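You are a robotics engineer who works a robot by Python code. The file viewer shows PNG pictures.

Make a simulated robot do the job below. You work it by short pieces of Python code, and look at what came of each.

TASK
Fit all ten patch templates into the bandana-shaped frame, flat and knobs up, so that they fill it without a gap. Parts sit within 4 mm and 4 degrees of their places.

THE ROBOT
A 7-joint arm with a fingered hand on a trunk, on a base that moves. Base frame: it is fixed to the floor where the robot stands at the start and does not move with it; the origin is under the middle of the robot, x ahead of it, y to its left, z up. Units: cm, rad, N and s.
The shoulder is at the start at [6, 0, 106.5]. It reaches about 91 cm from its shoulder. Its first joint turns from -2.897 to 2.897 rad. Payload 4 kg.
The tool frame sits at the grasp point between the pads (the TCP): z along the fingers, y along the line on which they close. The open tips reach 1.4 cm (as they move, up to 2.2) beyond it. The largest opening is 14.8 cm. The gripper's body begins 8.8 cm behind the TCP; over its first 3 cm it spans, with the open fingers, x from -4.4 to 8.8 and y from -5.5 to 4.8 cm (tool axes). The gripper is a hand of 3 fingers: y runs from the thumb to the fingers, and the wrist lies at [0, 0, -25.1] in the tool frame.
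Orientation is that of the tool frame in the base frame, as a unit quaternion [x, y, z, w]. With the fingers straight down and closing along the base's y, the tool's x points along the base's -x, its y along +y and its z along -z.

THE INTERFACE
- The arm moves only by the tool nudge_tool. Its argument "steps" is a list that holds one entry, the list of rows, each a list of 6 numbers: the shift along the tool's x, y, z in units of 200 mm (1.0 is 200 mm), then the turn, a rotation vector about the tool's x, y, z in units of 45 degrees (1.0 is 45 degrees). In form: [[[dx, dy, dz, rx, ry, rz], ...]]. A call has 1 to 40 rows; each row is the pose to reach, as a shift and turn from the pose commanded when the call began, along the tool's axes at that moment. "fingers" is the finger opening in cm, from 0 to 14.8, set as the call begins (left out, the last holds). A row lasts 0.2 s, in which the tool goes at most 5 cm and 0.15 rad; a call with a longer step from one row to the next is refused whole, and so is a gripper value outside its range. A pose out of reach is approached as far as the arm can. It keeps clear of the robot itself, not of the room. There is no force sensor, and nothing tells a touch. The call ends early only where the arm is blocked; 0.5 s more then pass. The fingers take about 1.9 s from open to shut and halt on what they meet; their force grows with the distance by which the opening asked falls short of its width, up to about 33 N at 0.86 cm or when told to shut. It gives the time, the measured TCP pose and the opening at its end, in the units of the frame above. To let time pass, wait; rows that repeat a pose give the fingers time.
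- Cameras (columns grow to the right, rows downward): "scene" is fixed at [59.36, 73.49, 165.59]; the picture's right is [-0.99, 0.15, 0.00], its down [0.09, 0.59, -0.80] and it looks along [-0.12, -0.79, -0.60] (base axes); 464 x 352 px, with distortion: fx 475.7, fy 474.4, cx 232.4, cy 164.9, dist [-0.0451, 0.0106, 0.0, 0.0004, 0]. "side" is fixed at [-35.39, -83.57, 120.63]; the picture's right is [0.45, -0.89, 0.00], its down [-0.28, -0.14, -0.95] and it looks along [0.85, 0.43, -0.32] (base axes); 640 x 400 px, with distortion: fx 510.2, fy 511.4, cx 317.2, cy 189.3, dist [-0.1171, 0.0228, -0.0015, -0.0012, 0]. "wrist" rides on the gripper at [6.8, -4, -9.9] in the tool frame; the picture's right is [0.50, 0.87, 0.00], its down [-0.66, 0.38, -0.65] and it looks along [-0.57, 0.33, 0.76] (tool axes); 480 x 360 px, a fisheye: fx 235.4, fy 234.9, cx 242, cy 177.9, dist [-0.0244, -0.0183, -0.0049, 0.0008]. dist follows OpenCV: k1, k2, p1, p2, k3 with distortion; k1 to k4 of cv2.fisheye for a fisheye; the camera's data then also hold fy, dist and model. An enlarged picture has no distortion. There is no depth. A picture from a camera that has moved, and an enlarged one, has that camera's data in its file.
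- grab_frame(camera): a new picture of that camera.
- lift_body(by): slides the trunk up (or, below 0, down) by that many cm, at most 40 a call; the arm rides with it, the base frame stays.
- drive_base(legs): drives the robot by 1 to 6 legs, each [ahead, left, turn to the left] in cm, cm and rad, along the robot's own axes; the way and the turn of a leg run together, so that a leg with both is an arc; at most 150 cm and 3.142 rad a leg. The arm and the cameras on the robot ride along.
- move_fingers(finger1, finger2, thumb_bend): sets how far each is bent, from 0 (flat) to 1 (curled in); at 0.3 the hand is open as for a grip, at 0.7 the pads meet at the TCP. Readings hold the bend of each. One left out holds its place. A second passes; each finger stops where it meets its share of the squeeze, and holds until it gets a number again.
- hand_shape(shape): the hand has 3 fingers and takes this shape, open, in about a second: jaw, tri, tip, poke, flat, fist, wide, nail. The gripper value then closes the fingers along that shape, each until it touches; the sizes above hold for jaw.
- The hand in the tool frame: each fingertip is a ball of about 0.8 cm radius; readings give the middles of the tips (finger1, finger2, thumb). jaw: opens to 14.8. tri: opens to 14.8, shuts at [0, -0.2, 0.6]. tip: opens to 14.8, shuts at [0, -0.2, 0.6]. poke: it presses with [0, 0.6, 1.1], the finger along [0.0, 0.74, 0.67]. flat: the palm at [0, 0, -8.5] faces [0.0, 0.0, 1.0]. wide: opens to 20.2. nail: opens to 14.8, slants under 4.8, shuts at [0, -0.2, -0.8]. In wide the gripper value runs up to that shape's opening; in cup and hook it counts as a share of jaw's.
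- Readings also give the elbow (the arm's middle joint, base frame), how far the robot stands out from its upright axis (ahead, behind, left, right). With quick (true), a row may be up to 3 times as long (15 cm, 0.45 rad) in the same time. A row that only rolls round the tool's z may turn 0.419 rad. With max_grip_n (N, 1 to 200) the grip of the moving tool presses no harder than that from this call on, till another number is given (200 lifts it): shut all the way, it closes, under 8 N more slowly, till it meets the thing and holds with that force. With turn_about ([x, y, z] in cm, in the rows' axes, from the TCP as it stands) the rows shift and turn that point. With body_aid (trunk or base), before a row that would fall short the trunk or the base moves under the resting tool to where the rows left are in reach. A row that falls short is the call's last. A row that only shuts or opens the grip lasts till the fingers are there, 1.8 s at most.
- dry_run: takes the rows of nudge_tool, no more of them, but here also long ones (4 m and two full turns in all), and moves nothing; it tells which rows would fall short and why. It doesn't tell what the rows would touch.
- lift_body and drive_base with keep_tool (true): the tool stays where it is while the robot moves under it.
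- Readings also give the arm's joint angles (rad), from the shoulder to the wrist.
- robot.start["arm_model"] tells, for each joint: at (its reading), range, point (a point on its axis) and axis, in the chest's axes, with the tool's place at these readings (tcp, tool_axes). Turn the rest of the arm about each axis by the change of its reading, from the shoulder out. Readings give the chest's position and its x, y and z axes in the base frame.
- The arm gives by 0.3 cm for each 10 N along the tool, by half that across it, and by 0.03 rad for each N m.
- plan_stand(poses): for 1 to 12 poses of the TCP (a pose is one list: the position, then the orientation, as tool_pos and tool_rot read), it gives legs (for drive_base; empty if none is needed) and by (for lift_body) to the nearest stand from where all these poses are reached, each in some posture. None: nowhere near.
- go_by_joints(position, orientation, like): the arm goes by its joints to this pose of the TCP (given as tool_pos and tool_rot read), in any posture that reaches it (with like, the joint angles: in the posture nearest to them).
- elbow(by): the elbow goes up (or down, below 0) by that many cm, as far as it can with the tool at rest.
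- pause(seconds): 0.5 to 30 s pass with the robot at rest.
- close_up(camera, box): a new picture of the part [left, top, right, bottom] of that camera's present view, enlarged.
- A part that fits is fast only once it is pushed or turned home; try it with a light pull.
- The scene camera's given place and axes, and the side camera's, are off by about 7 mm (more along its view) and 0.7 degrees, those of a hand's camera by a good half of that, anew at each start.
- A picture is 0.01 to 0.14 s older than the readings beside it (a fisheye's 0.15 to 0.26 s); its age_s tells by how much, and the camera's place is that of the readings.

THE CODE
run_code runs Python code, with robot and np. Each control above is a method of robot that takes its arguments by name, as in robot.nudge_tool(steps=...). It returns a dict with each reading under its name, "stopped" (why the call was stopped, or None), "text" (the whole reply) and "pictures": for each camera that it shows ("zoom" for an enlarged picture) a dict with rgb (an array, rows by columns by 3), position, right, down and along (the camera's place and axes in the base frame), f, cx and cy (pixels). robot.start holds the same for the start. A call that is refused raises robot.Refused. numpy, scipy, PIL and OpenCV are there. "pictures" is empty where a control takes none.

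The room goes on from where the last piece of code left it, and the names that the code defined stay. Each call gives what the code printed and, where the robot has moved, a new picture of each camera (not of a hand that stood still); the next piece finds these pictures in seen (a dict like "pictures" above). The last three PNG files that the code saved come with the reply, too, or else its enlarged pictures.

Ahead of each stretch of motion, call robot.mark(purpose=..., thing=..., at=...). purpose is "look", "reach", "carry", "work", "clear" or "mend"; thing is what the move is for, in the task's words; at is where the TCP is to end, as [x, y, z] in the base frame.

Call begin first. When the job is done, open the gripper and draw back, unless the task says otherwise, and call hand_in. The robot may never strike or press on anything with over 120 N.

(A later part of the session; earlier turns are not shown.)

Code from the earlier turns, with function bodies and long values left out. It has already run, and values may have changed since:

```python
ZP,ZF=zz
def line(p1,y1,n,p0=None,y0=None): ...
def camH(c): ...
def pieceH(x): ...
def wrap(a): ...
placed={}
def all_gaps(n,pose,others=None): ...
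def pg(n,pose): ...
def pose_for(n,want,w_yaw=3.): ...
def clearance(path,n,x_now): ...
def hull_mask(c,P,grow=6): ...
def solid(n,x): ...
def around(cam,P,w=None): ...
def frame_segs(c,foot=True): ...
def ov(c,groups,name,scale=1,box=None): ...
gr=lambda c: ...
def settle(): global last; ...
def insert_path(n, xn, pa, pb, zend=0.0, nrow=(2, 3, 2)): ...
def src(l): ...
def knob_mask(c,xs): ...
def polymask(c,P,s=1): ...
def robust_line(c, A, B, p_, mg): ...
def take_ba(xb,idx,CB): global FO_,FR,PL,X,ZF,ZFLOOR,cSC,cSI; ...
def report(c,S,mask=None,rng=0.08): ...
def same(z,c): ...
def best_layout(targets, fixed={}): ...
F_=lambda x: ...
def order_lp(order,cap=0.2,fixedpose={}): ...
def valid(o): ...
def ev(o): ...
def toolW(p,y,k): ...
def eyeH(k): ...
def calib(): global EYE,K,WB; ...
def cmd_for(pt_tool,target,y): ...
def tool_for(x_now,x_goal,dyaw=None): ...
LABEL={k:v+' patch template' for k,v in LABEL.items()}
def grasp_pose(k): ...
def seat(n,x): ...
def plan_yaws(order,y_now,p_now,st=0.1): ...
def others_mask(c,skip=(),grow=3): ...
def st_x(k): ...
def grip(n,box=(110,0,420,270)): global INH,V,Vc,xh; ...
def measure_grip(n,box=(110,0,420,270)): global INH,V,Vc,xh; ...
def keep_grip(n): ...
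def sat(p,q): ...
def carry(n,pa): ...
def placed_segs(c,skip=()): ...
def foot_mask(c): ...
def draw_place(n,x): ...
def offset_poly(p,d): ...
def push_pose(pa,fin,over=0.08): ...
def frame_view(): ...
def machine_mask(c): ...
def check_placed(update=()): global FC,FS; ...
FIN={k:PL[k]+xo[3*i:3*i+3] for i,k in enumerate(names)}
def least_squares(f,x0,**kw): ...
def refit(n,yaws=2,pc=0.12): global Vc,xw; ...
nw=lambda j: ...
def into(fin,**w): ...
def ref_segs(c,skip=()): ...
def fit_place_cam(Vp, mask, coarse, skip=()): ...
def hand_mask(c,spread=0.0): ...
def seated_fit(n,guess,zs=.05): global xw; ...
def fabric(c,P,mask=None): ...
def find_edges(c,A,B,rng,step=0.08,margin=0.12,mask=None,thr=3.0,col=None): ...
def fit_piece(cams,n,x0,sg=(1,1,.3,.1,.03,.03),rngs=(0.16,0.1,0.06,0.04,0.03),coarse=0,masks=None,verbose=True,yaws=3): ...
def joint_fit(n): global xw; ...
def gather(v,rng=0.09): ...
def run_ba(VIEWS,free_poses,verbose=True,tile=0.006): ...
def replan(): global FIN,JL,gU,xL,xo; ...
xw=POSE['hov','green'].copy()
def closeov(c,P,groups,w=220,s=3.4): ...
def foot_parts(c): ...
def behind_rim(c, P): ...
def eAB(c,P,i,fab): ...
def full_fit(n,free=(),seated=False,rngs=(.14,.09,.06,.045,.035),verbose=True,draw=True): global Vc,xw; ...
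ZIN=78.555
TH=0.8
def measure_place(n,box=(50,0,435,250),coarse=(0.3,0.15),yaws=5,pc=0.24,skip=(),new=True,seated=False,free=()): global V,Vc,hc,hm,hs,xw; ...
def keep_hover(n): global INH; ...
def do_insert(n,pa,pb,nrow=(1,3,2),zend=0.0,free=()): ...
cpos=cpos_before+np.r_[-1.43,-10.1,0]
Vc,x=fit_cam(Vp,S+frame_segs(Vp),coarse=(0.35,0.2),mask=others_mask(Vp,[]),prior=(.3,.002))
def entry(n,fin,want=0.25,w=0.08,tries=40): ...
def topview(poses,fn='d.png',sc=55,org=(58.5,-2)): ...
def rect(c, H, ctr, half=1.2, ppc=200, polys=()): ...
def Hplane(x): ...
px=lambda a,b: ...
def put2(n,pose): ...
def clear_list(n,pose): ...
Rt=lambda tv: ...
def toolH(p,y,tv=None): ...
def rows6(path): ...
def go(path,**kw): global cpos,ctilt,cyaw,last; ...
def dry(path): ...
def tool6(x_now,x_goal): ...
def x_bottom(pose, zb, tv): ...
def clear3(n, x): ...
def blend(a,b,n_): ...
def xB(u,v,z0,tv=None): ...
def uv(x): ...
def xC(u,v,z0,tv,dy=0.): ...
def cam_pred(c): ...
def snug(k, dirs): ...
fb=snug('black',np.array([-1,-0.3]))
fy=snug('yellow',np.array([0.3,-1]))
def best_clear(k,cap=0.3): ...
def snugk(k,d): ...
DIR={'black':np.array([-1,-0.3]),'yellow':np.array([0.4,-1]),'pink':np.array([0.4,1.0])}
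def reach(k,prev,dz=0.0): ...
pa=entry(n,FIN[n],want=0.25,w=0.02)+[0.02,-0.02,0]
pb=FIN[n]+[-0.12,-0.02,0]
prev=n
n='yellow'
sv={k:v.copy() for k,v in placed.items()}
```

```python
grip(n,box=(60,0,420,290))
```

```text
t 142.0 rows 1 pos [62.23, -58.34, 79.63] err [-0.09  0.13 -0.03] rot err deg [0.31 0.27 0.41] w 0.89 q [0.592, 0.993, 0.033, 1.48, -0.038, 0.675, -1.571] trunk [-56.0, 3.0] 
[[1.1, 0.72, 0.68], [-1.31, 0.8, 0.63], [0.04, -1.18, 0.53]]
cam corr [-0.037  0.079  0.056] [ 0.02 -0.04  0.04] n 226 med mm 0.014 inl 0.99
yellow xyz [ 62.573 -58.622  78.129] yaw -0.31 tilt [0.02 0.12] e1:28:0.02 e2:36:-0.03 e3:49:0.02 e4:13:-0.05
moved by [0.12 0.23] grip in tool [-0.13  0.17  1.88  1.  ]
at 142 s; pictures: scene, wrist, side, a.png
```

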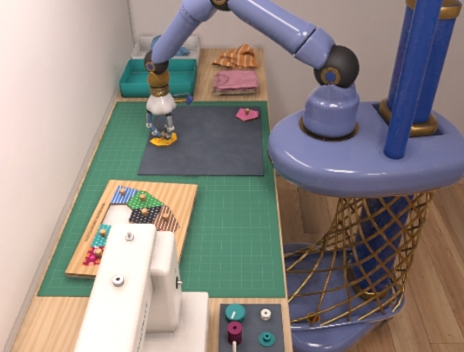

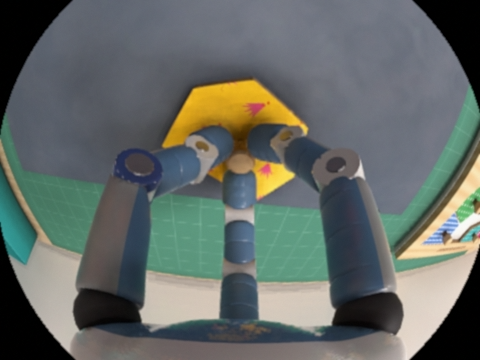

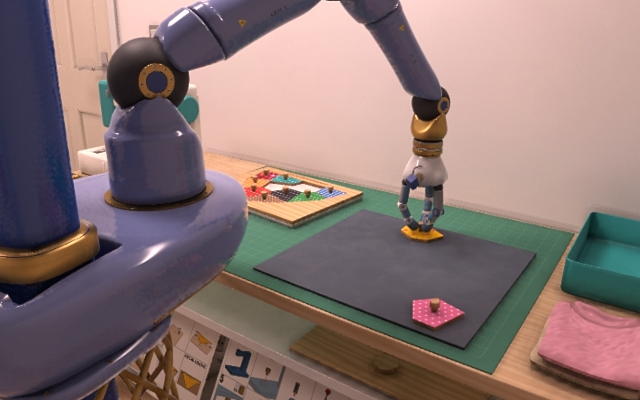

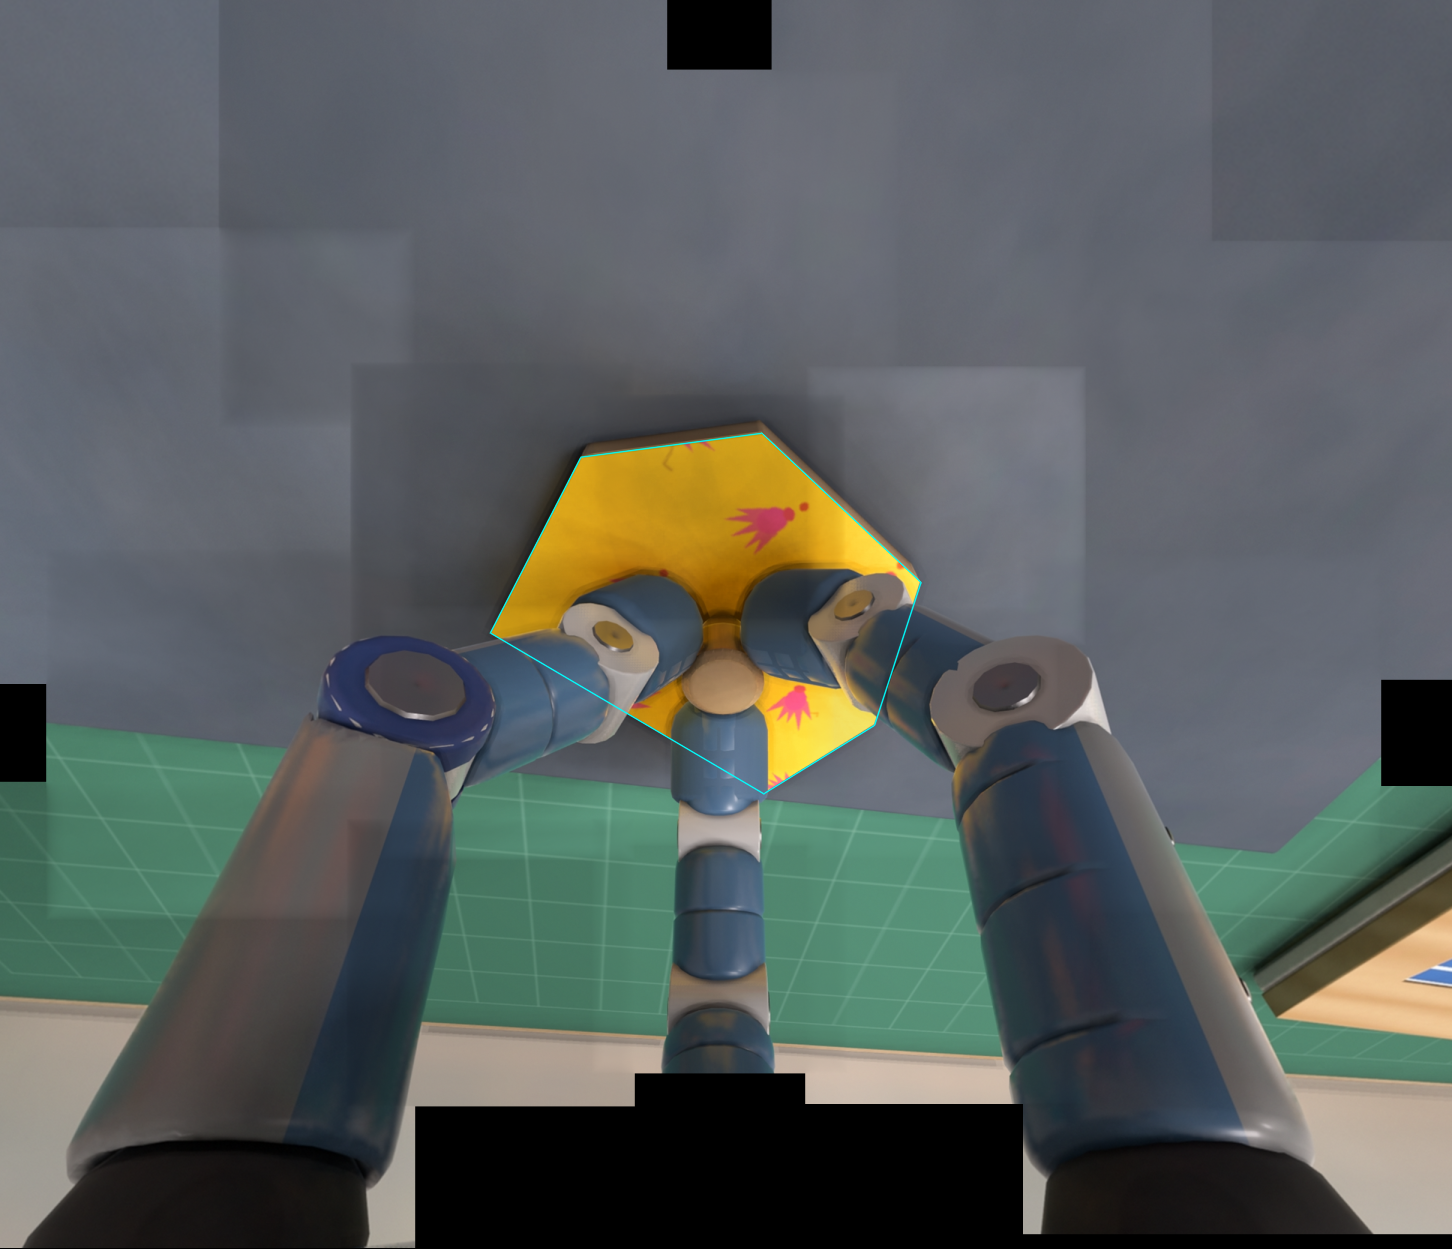

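```python
FIN[n]=snugk(n,DIR[n]); pg(n,FIN[n])
pa=entry(n,FIN[n],w=0.01); pg(n,pa); carry(n,pa)
measure_place(n)
print(clear3(n,xw))
```

```text
gaps mm yellow {'black': [3.19, 3.13], 'green': [0.92, 0.87], 'blue': [-0.0, 0.1], 'w6': [0.0, 0.0], 'teal': [3.63, 3.52]}
entry offset mm [-0.9  2.6] turn 0.09 clearance mm 1.5
  gaps mm yellow {'black': [1.54, 1.55], 'green': [1.5, 1.5], 'blue': [2.39, 2.56], 'w6': [1.5, 1.62], 'teal': [1.55, 1.49]}
clearance (np.float64(1.41), 'blue')
dry: every row is in reach
t 145.7 rows 15 pos [76.32, -23.48, 81.47] err [-0.14  0.03  0.03] rot err deg [ 0.34 -0.01 -0.01] w 1.02 q [-0.04, 1.107, 0.124, 1.155, -0.136, 0.885, -1.302] trunk [-56.0, 3.0] 
t 146.2 pos [76.33, -23.47, 81.49] err [-0.13  0.04  0.05] w 1.03 [[1.1, 0.57, 0.6], [-1.28, 0.65, 0.52], [0.04, -1.18, 0.53]]
cam corr [-0.114  0.091  0.107] [ 0.03 -0.08  0.04] n 2078 med mm 0.08 inl 0.8
cam [ 0.009 -0.069 -0.01 ] [0.11 0.04 0.07] | yellow [ 76.577 -23.734  80.162] yaw 25.67 tilt [-0.76 -0.61]
   w F:72:0.19 yel1:36:0.00 yel2:28:-0.06 yel3:38:0.14 yel4:10:-0.06 yel5:26:0.03 ora0:7:-0.18 ora1:36:-0.20 gre0:28:0.24 bla0:21:-0.20 bla1:21:-0.27 bla2:14:-0.21 bla3:45:-0.28 bla4:36:-0.16
   s yel0:36:-0.02 yel1:41:0.03 yel2:30:-0.04 yel3:39:-0.04 yel4:22:0.03 mar0:20:-0.33 blu2:33:-0.22 red0:18:-0.27 red5:11:-0.43 bla0:40:-0.19 bla1:28:-0.16 bla3:50:-0.40 bla4:49:-0.42
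   c yel0:36:0.27 yel1:42:-0.04 yel3:6:-0.40 yel4:31:0.06 yel5:27:-0.17 tea0:28:0.56 tea4:16:-0.31 blu3:16:0.34 gre3:26:0.18 gre4:19:0.53 bla0:27:-0.18 bla4:30:-0.37
  gaps mm yellow {'black': [2.09, 1.51], 'green': [1.44, 1.25], 'blue': [2.22, 1.83], 'w6': [1.81, 1.12], 'teal': [2.25, 1.79]}
  slip in grip [ 0.02 -0.04  0.16] -0.36
({'w6': 7.24, 'teal': 7.56, 'green': 7.72, 'black': 7.37}, 79.29, 79.44)
at 146 s; pictures: scene, wrist, side, a.png, b.png
```

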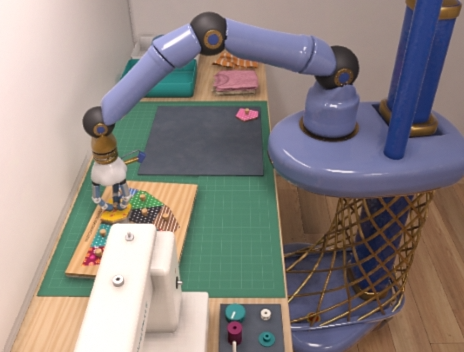

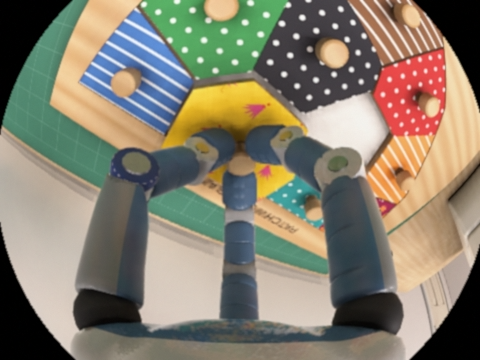

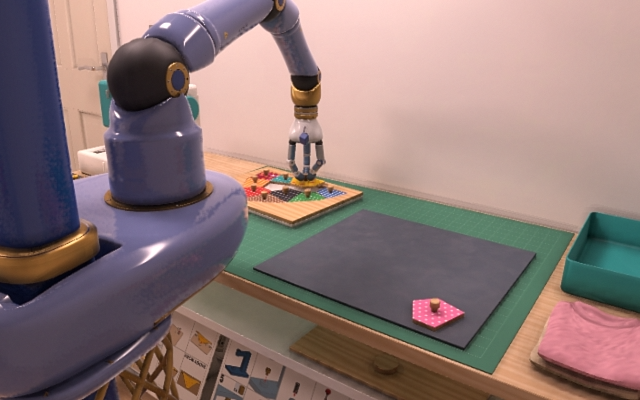

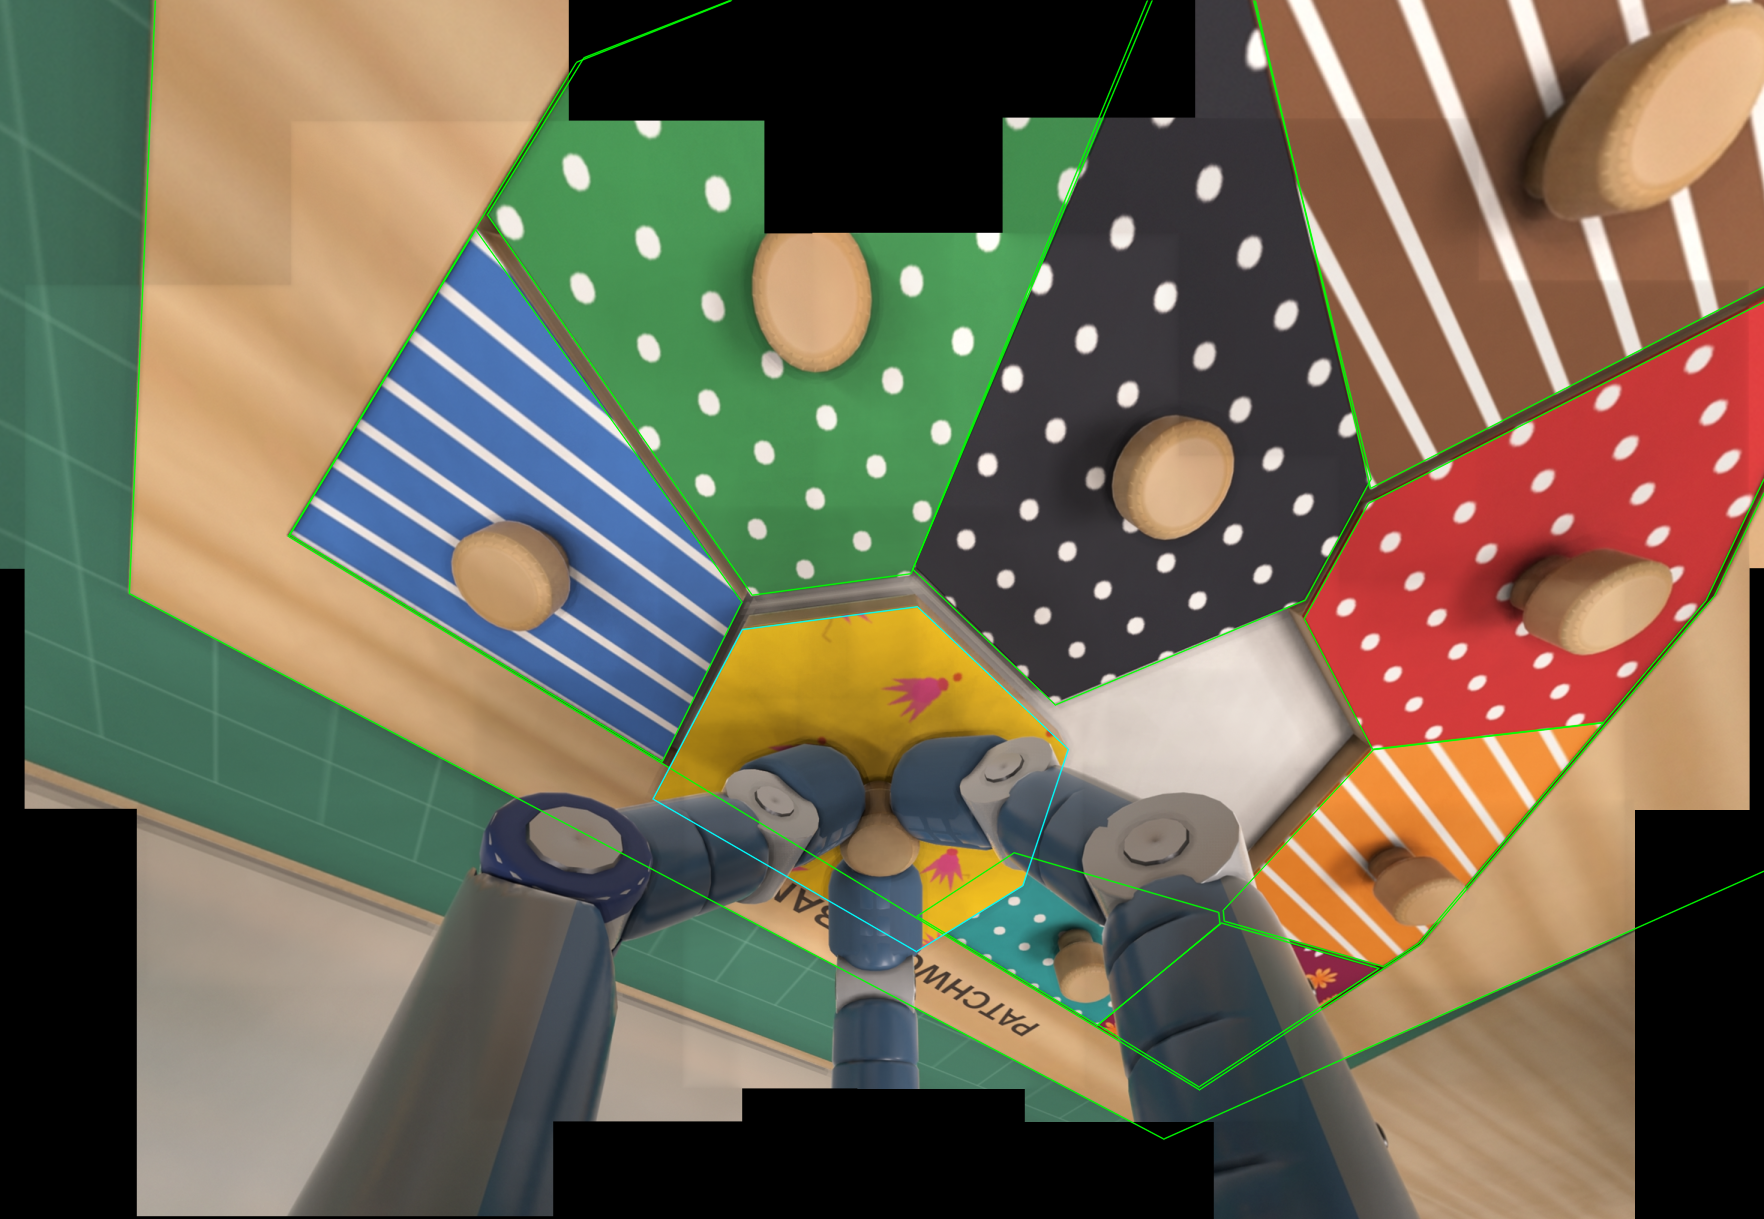

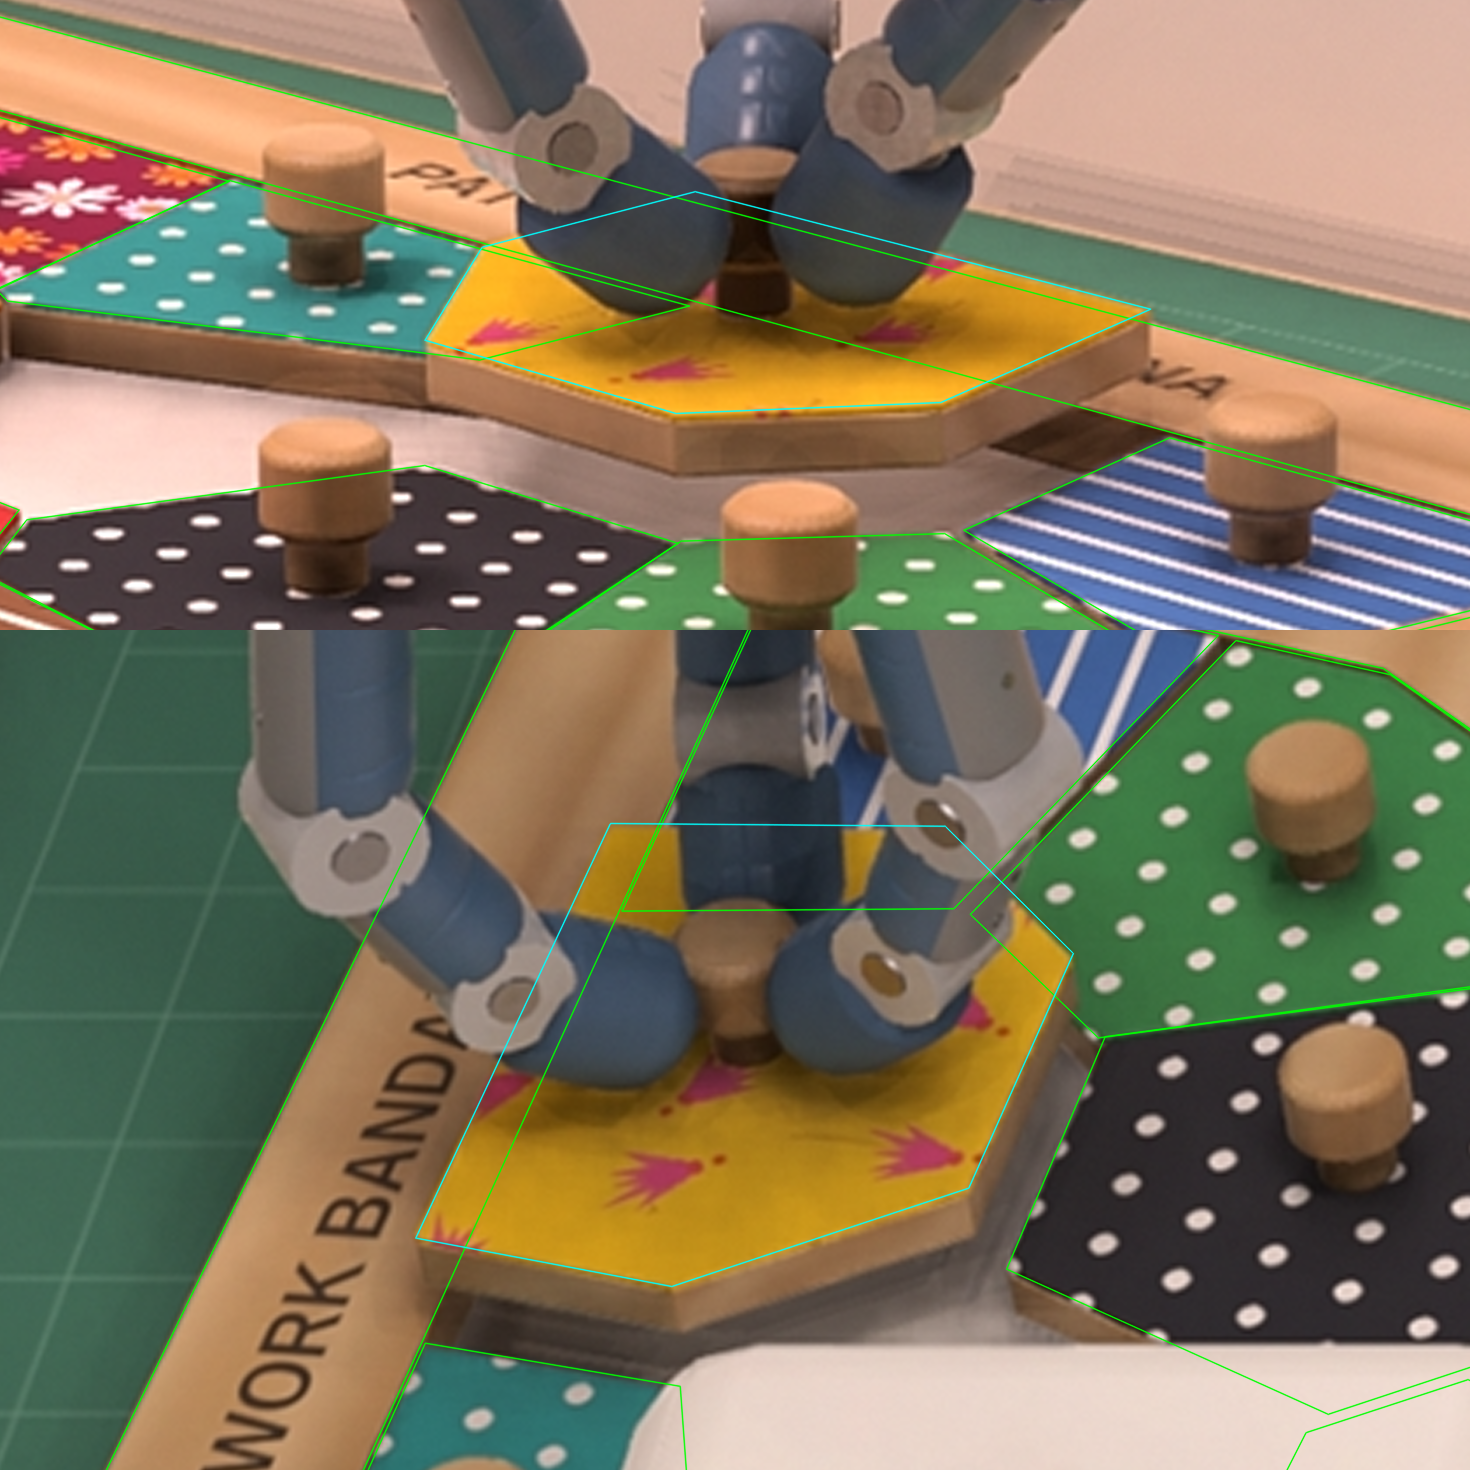

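```python
INH=np.linalg.inv(camH(Vc))@pieceH(xw)
FIN[n]=snugk(n,DIR[n]); pa=entry(n,FIN[n],w=0.01); pg(n,pa)
b=(pieceH(xw)@[0,0,-TH,1])[:2]; print('underside off',10*(b-xw[:2]),'corr',10*(pa[:2]-b),np.degrees(wrap(pa[2]-xw[3])))
pa2=pa.copy(); pa2[:2]-=(b-xw[:2]); pa2[:2]=xw[:2]+0.6*(pa2[:2]-xw[:2])
pb=FIN[n]+[0.02,-0.03,0]
robot.mark(purpose='carry',thing=LABEL[n],at=tool_for(xw,np.r_[pb[:2],ZIN,pb[2]])[0].round(1).tolist())
xs=xw.copy()
A,ya=tool_for(xw,np.r_[pa2[:2],ZF+TH+0.3,pa2[2]]); B,yb=tool_for(xw,np.r_[pa2[:2],ZIN+0.15,pa2[2]])
path=line(A,ya,2)+[(A+(k/4)**0.95*(B-A),ya) for k in range(1,5)]
go(path); settle()
measure_place(n,coarse=(0.2,0.1))
print(clear3(n,xw),'moved',(xw-xs).round(3))
```

```text
entry offset mm [-0.9  2.6] turn -0.01 clearance mm 1.54
  gaps mm yellow {'black': [1.81, 1.62], 'green': [1.54, 1.63], 'blue': [2.43, 2.42], 'w6': [1.54, 1.54], 'teal': [1.68, 1.54]}
underside off [ 0.08561105 -0.10542702] corr [-0.06677665  0.46097803] 0.5098846163658932
t 147.6 rows 6 pos [76.41, -23.26, 80.18] err [-0.04  0.23  0.2 ] rot err deg [ 0.23 -0.01  0.06] w 1.03 q [-0.044, 1.138, 0.124, 1.138, -0.14, 0.873, -1.307] trunk [-56.0, 3.0] 
t 148.1 pos [76.4, -23.26, 80.18] err [-0.05  0.23  0.2 ] w 1.03 [[1.1, 0.57, 0.6], [-1.28, 0.65, 0.52], [0.04, -1.18, 0.53]]
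cam corr [-0.037 -0.016  0.097] [ 0.19 -0.01  0.05] n 2044 med mm 0.07 inl 0.78
cam [-0.011 -0.025  0.008] [0.03 0.02 0.01] | yellow [ 76.676 -23.615  78.827] yaw 26.3 tilt [-0.41 -0.1 ]
   w F:57:0.18 F:74:0.24 F:64:0.17 yel1:35:-0.02 yel2:28:-0.06 yel3:38:0.08 yel4:10:-0.03 yel5:26:0.00 ora0:7:-0.17 gre0:27:0.20 bla1:23:-0.22 bla2:15:-0.16 bla3:42:-0.22 bla4:32:-0.16
   s yel0:36:-0.01 yel1:39:-0.01 yel2:9:-0.01 yel3:40:-0.14 yel4:18:-0.03 mar0:20:-0.30 tea3:53:0.18 blu2:30:-0.16 gre5:39:-0.23 red0:18:-0.20 red5:11:-0.30 bla1:27:-0.20 bla2:11:-0.23 bla3:53:-0.32 bla4:35:-0.42
   c yel0:17:0.36 yel1:42:-0.04 yel3:7:-0.22 yel4:32:-0.02 yel5:19:-0.23 tea0:25:0.54 blu3:18:0.36 gre3:26:0.19 gre4:19:0.51 bla4:30:-0.39
  gaps mm yellow {'black': [2.46, 2.28], 'green': [2.73, 2.98], 'blue': [3.38, 3.41], 'w6': [0.73, 0.89], 'teal': [0.42, 0.38]}
  slip in grip [-0.02 -0.01  0.01] 0.14
({'w6': 0.7, 'teal': 0.43, 'blue': 3.33, 'green': 2.71, 'black': 2.31}, 78.0, 78.06) moved [ 0.099  0.119 -1.335  0.011  0.006  0.009]
at 148 s; pictures: scene, wrist, side, a.png, b.png
```

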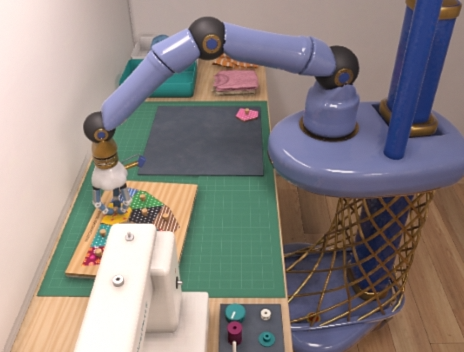

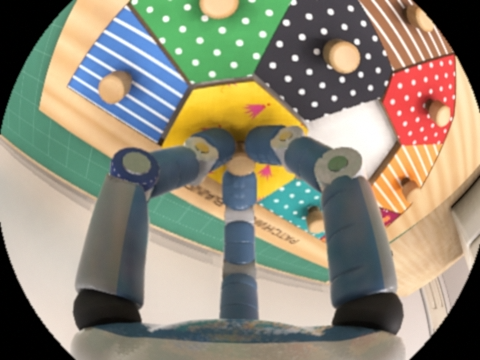

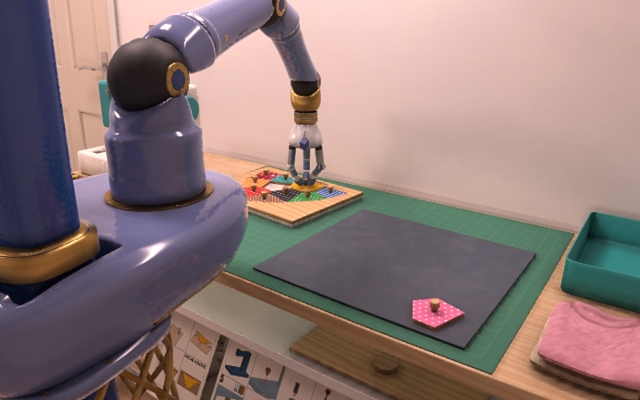

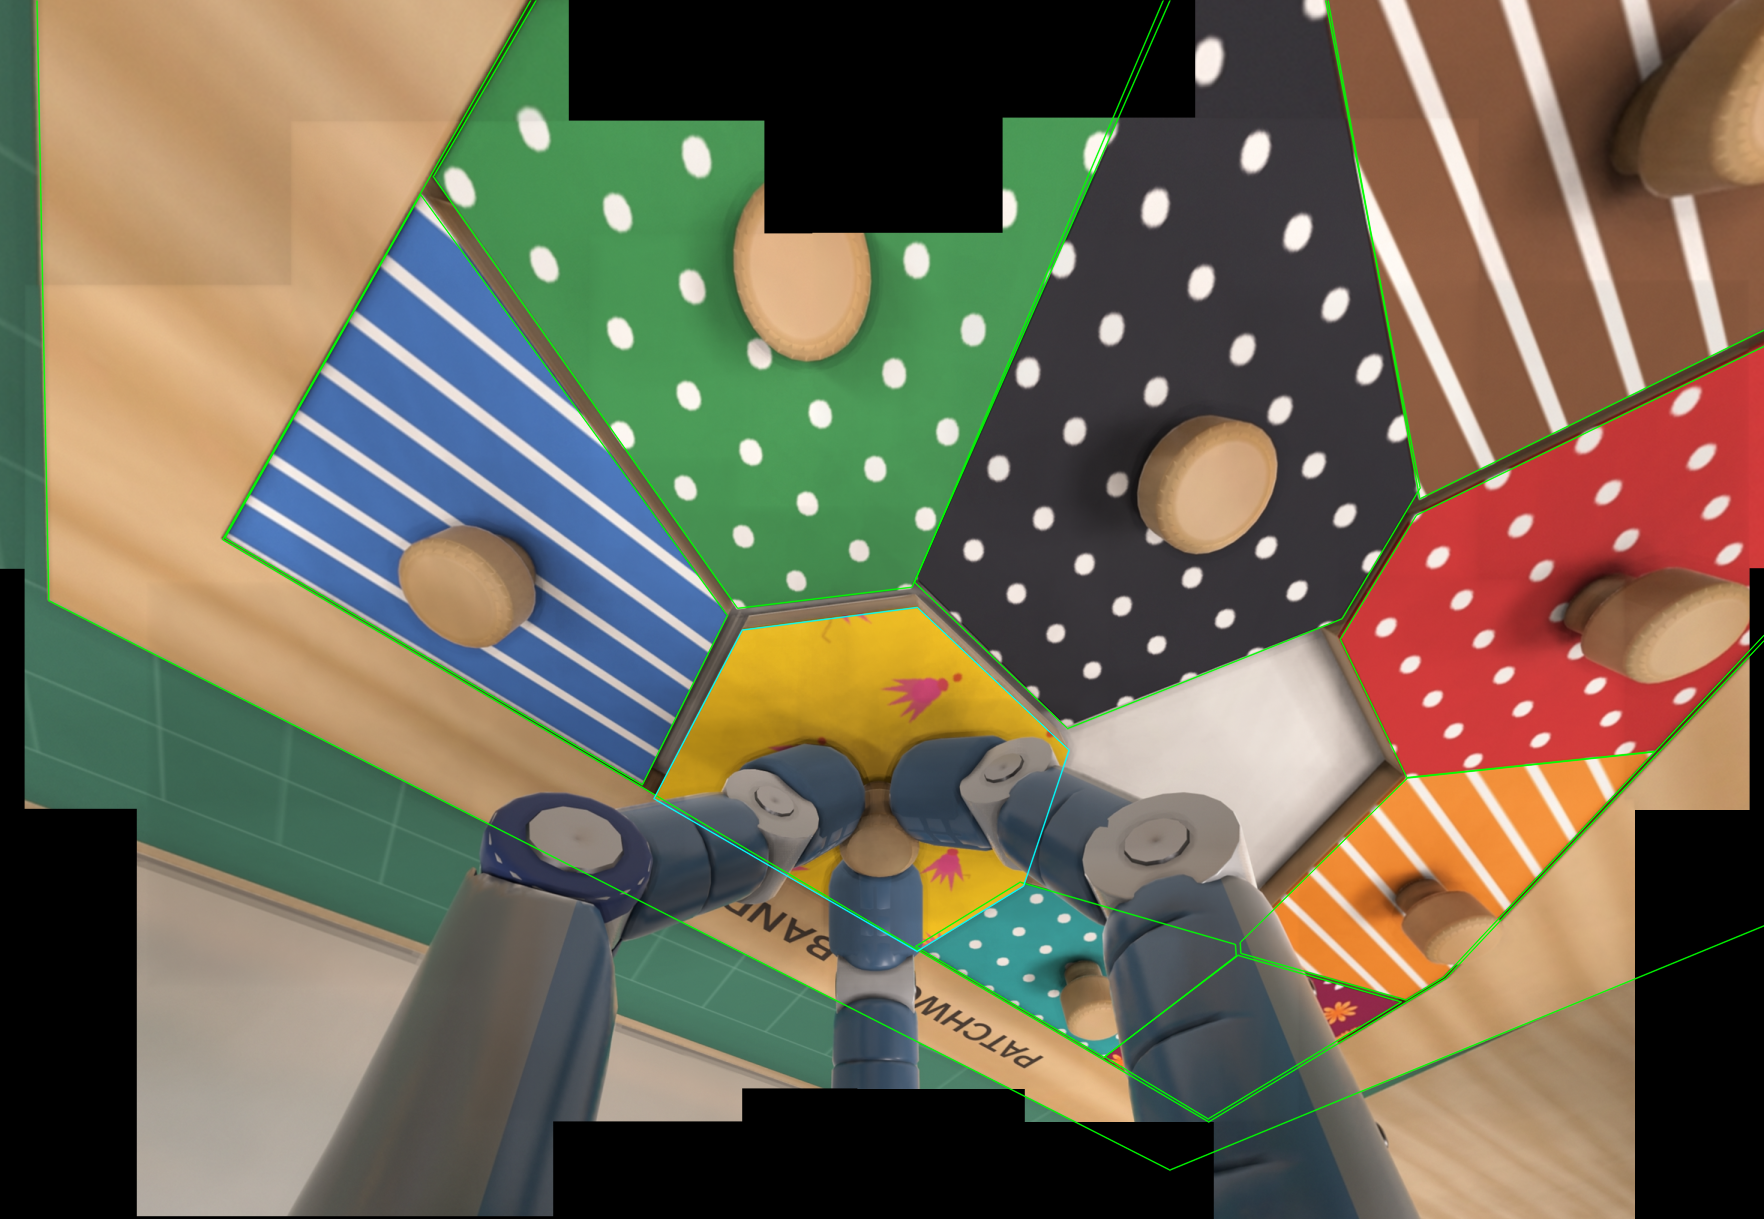

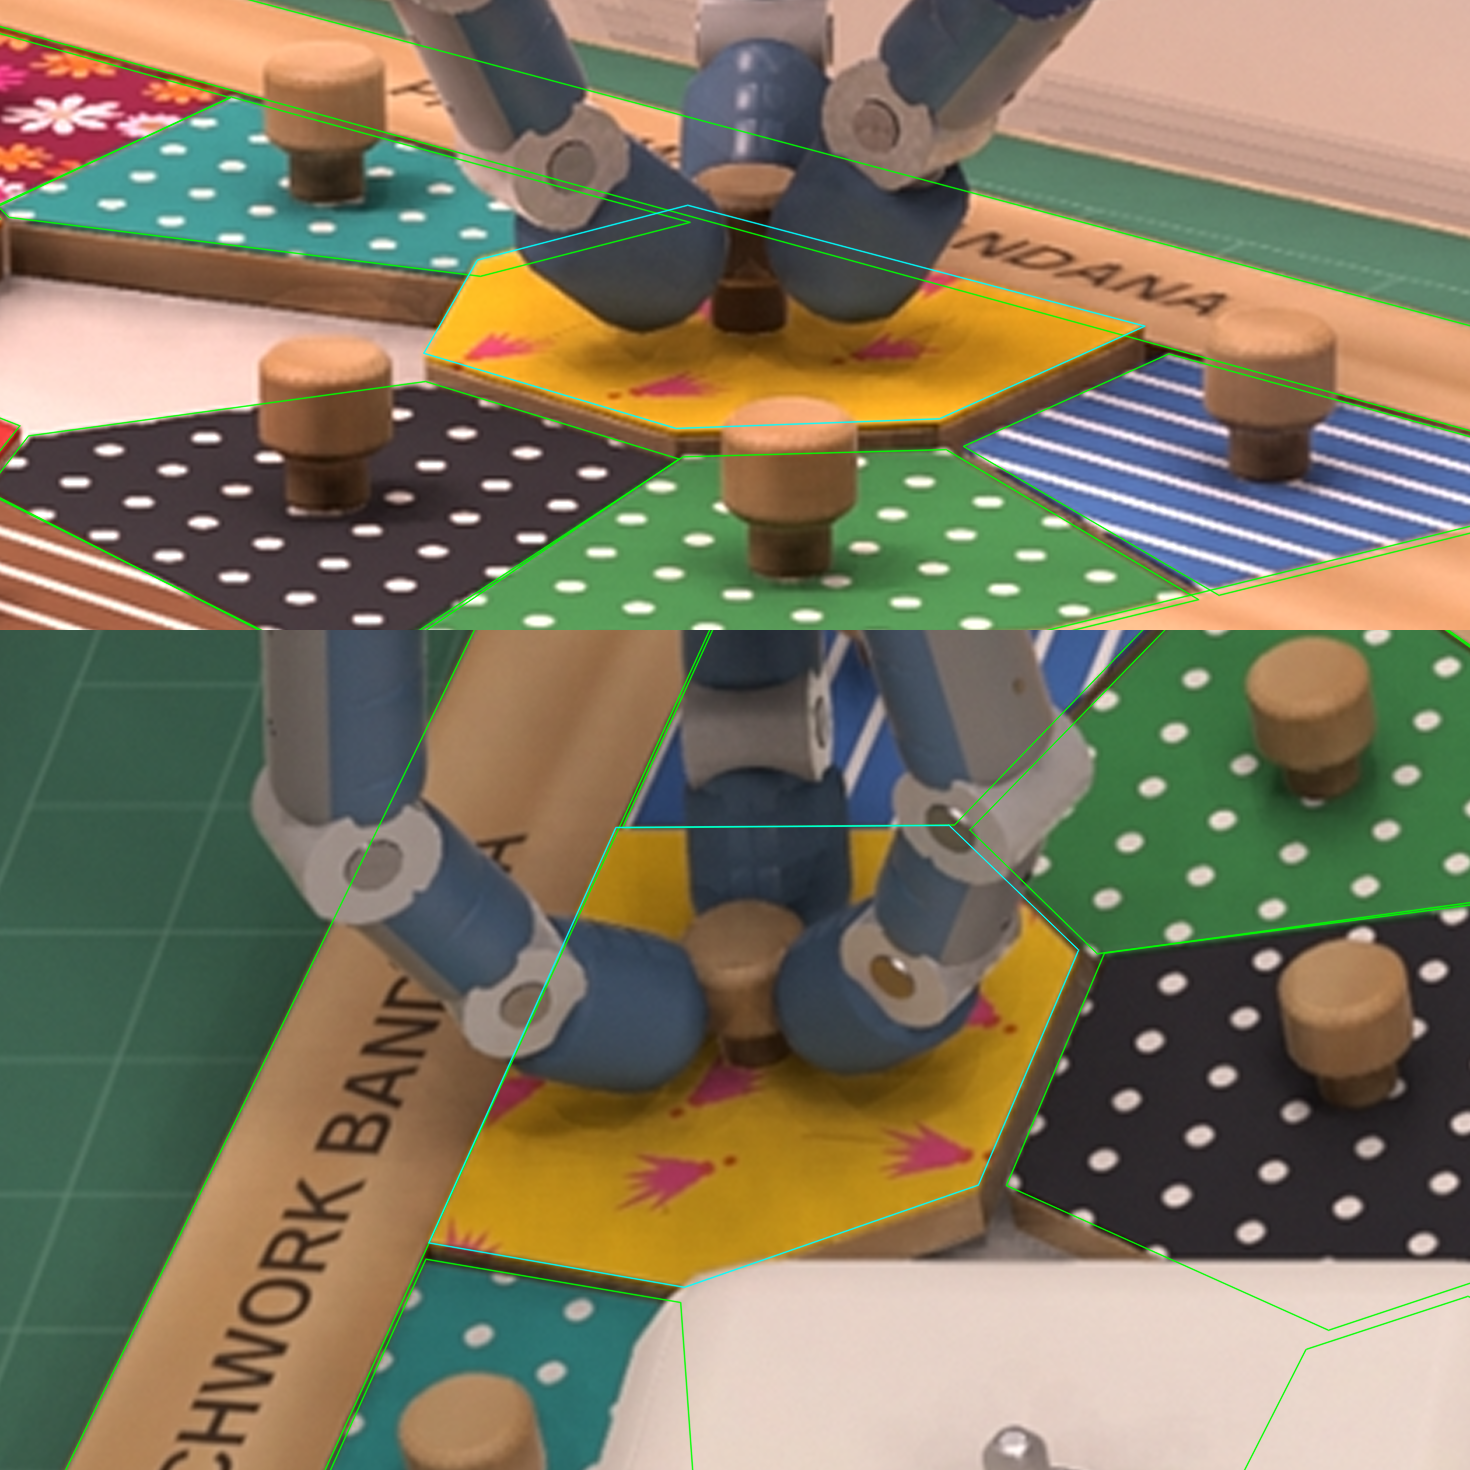

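```python
INH=np.linalg.inv(camH(Vc))@pieceH(xw); xs=xw.copy()
pb=FIN[n]+[0.03,-0.04,0]
C,yc=tool_for(xw,np.r_[pb[:2],ZIN,pb[2]])
robot.mark(purpose='carry',thing=LABEL[n],at=C.round(1).tolist())
c0=cpos.copy(); go(line(C,yc,3)); settle()
measure_place(n,coarse=(0.2,0.1),seated=True,free=('black',))
print(clear3(n,xw),'moved',(xw-xs).round(3),'cmd',cpos-c0)
```

```text
t 148.9 rows 3 pos [76.32, -23.69, 80.01] err [-0.16  0.18  0.3 ] rot err deg [ 0.23 -0.01  0.17] w 1.02 q [-0.037, 1.141, 0.124, 1.14, -0.141, 0.867, -1.312] trunk [-56.0, 3.0] 
t 149.4 pos [76.31, -23.7, 80.0] err [-0.17  0.17  0.29] w 1.02 [[1.12, 0.69, 0.63], [-1.27, 0.82, 0.4], [0.04, -1.18, 0.53]]
cam corr [-0.019  0.061  0.019] [ 0.18 -0.02  0.1 ] n 2071 med mm 0.09 inl 0.82
cam [ 0.002 -0.046 -0.007] [0.07 0.03 0.01] | yellow [ 76.647 -23.944  78.551] yaw 25.87 tilt [-0.11  0.34]
   w F:51:0.17 F:74:0.22 F:63:0.15 yel1:35:-0.02 yel2:28:-0.09 yel3:38:0.07 yel4:10:-0.05 yel5:26:-0.04 ora0:7:-0.17 tea4:30:-0.20 bla2:15:-0.16
   s yel0:36:-0.02 yel1:38:-0.05 yel2:10:-0.06 yel3:41:-0.19 yel4:16:-0.05 mar0:20:-0.30 tea3:54:0.20 blu2:27:-0.15 gre5:31:-0.23 red0:18:-0.17 red5:8:-0.27 bla1:28:-0.16 bla3:54:-0.20 bla4:19:-0.51
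   c yel0:18:0.32 yel1:42:-0.08 yel3:7:-0.20 yel4:29:-0.12 yel5:18:-0.23 tea0:28:0.56 blu3:17:0.26 gre4:19:0.47 bla4:24:-0.34
  gaps mm yellow {'black': [3.33, 2.45], 'green': [0.88, 0.92], 'blue': [0.34, 0.01], 'w6': [0.48, 0.05], 'teal': [3.87, 3.59]}
  slip in grip [-0.   -0.    0.01] -0.43
({'w6': 0.09, 'teal': 3.62, 'blue': -0.01, 'green': 0.83, 'black': 2.41}, 77.72, 77.78) moved [-0.028 -0.329 -0.276 -0.008  0.005  0.008] cmd [ 0.02416284 -0.3836458  -0.27200702]
at 149 s; pictures: scene, wrist, side, a.png, b.png
```

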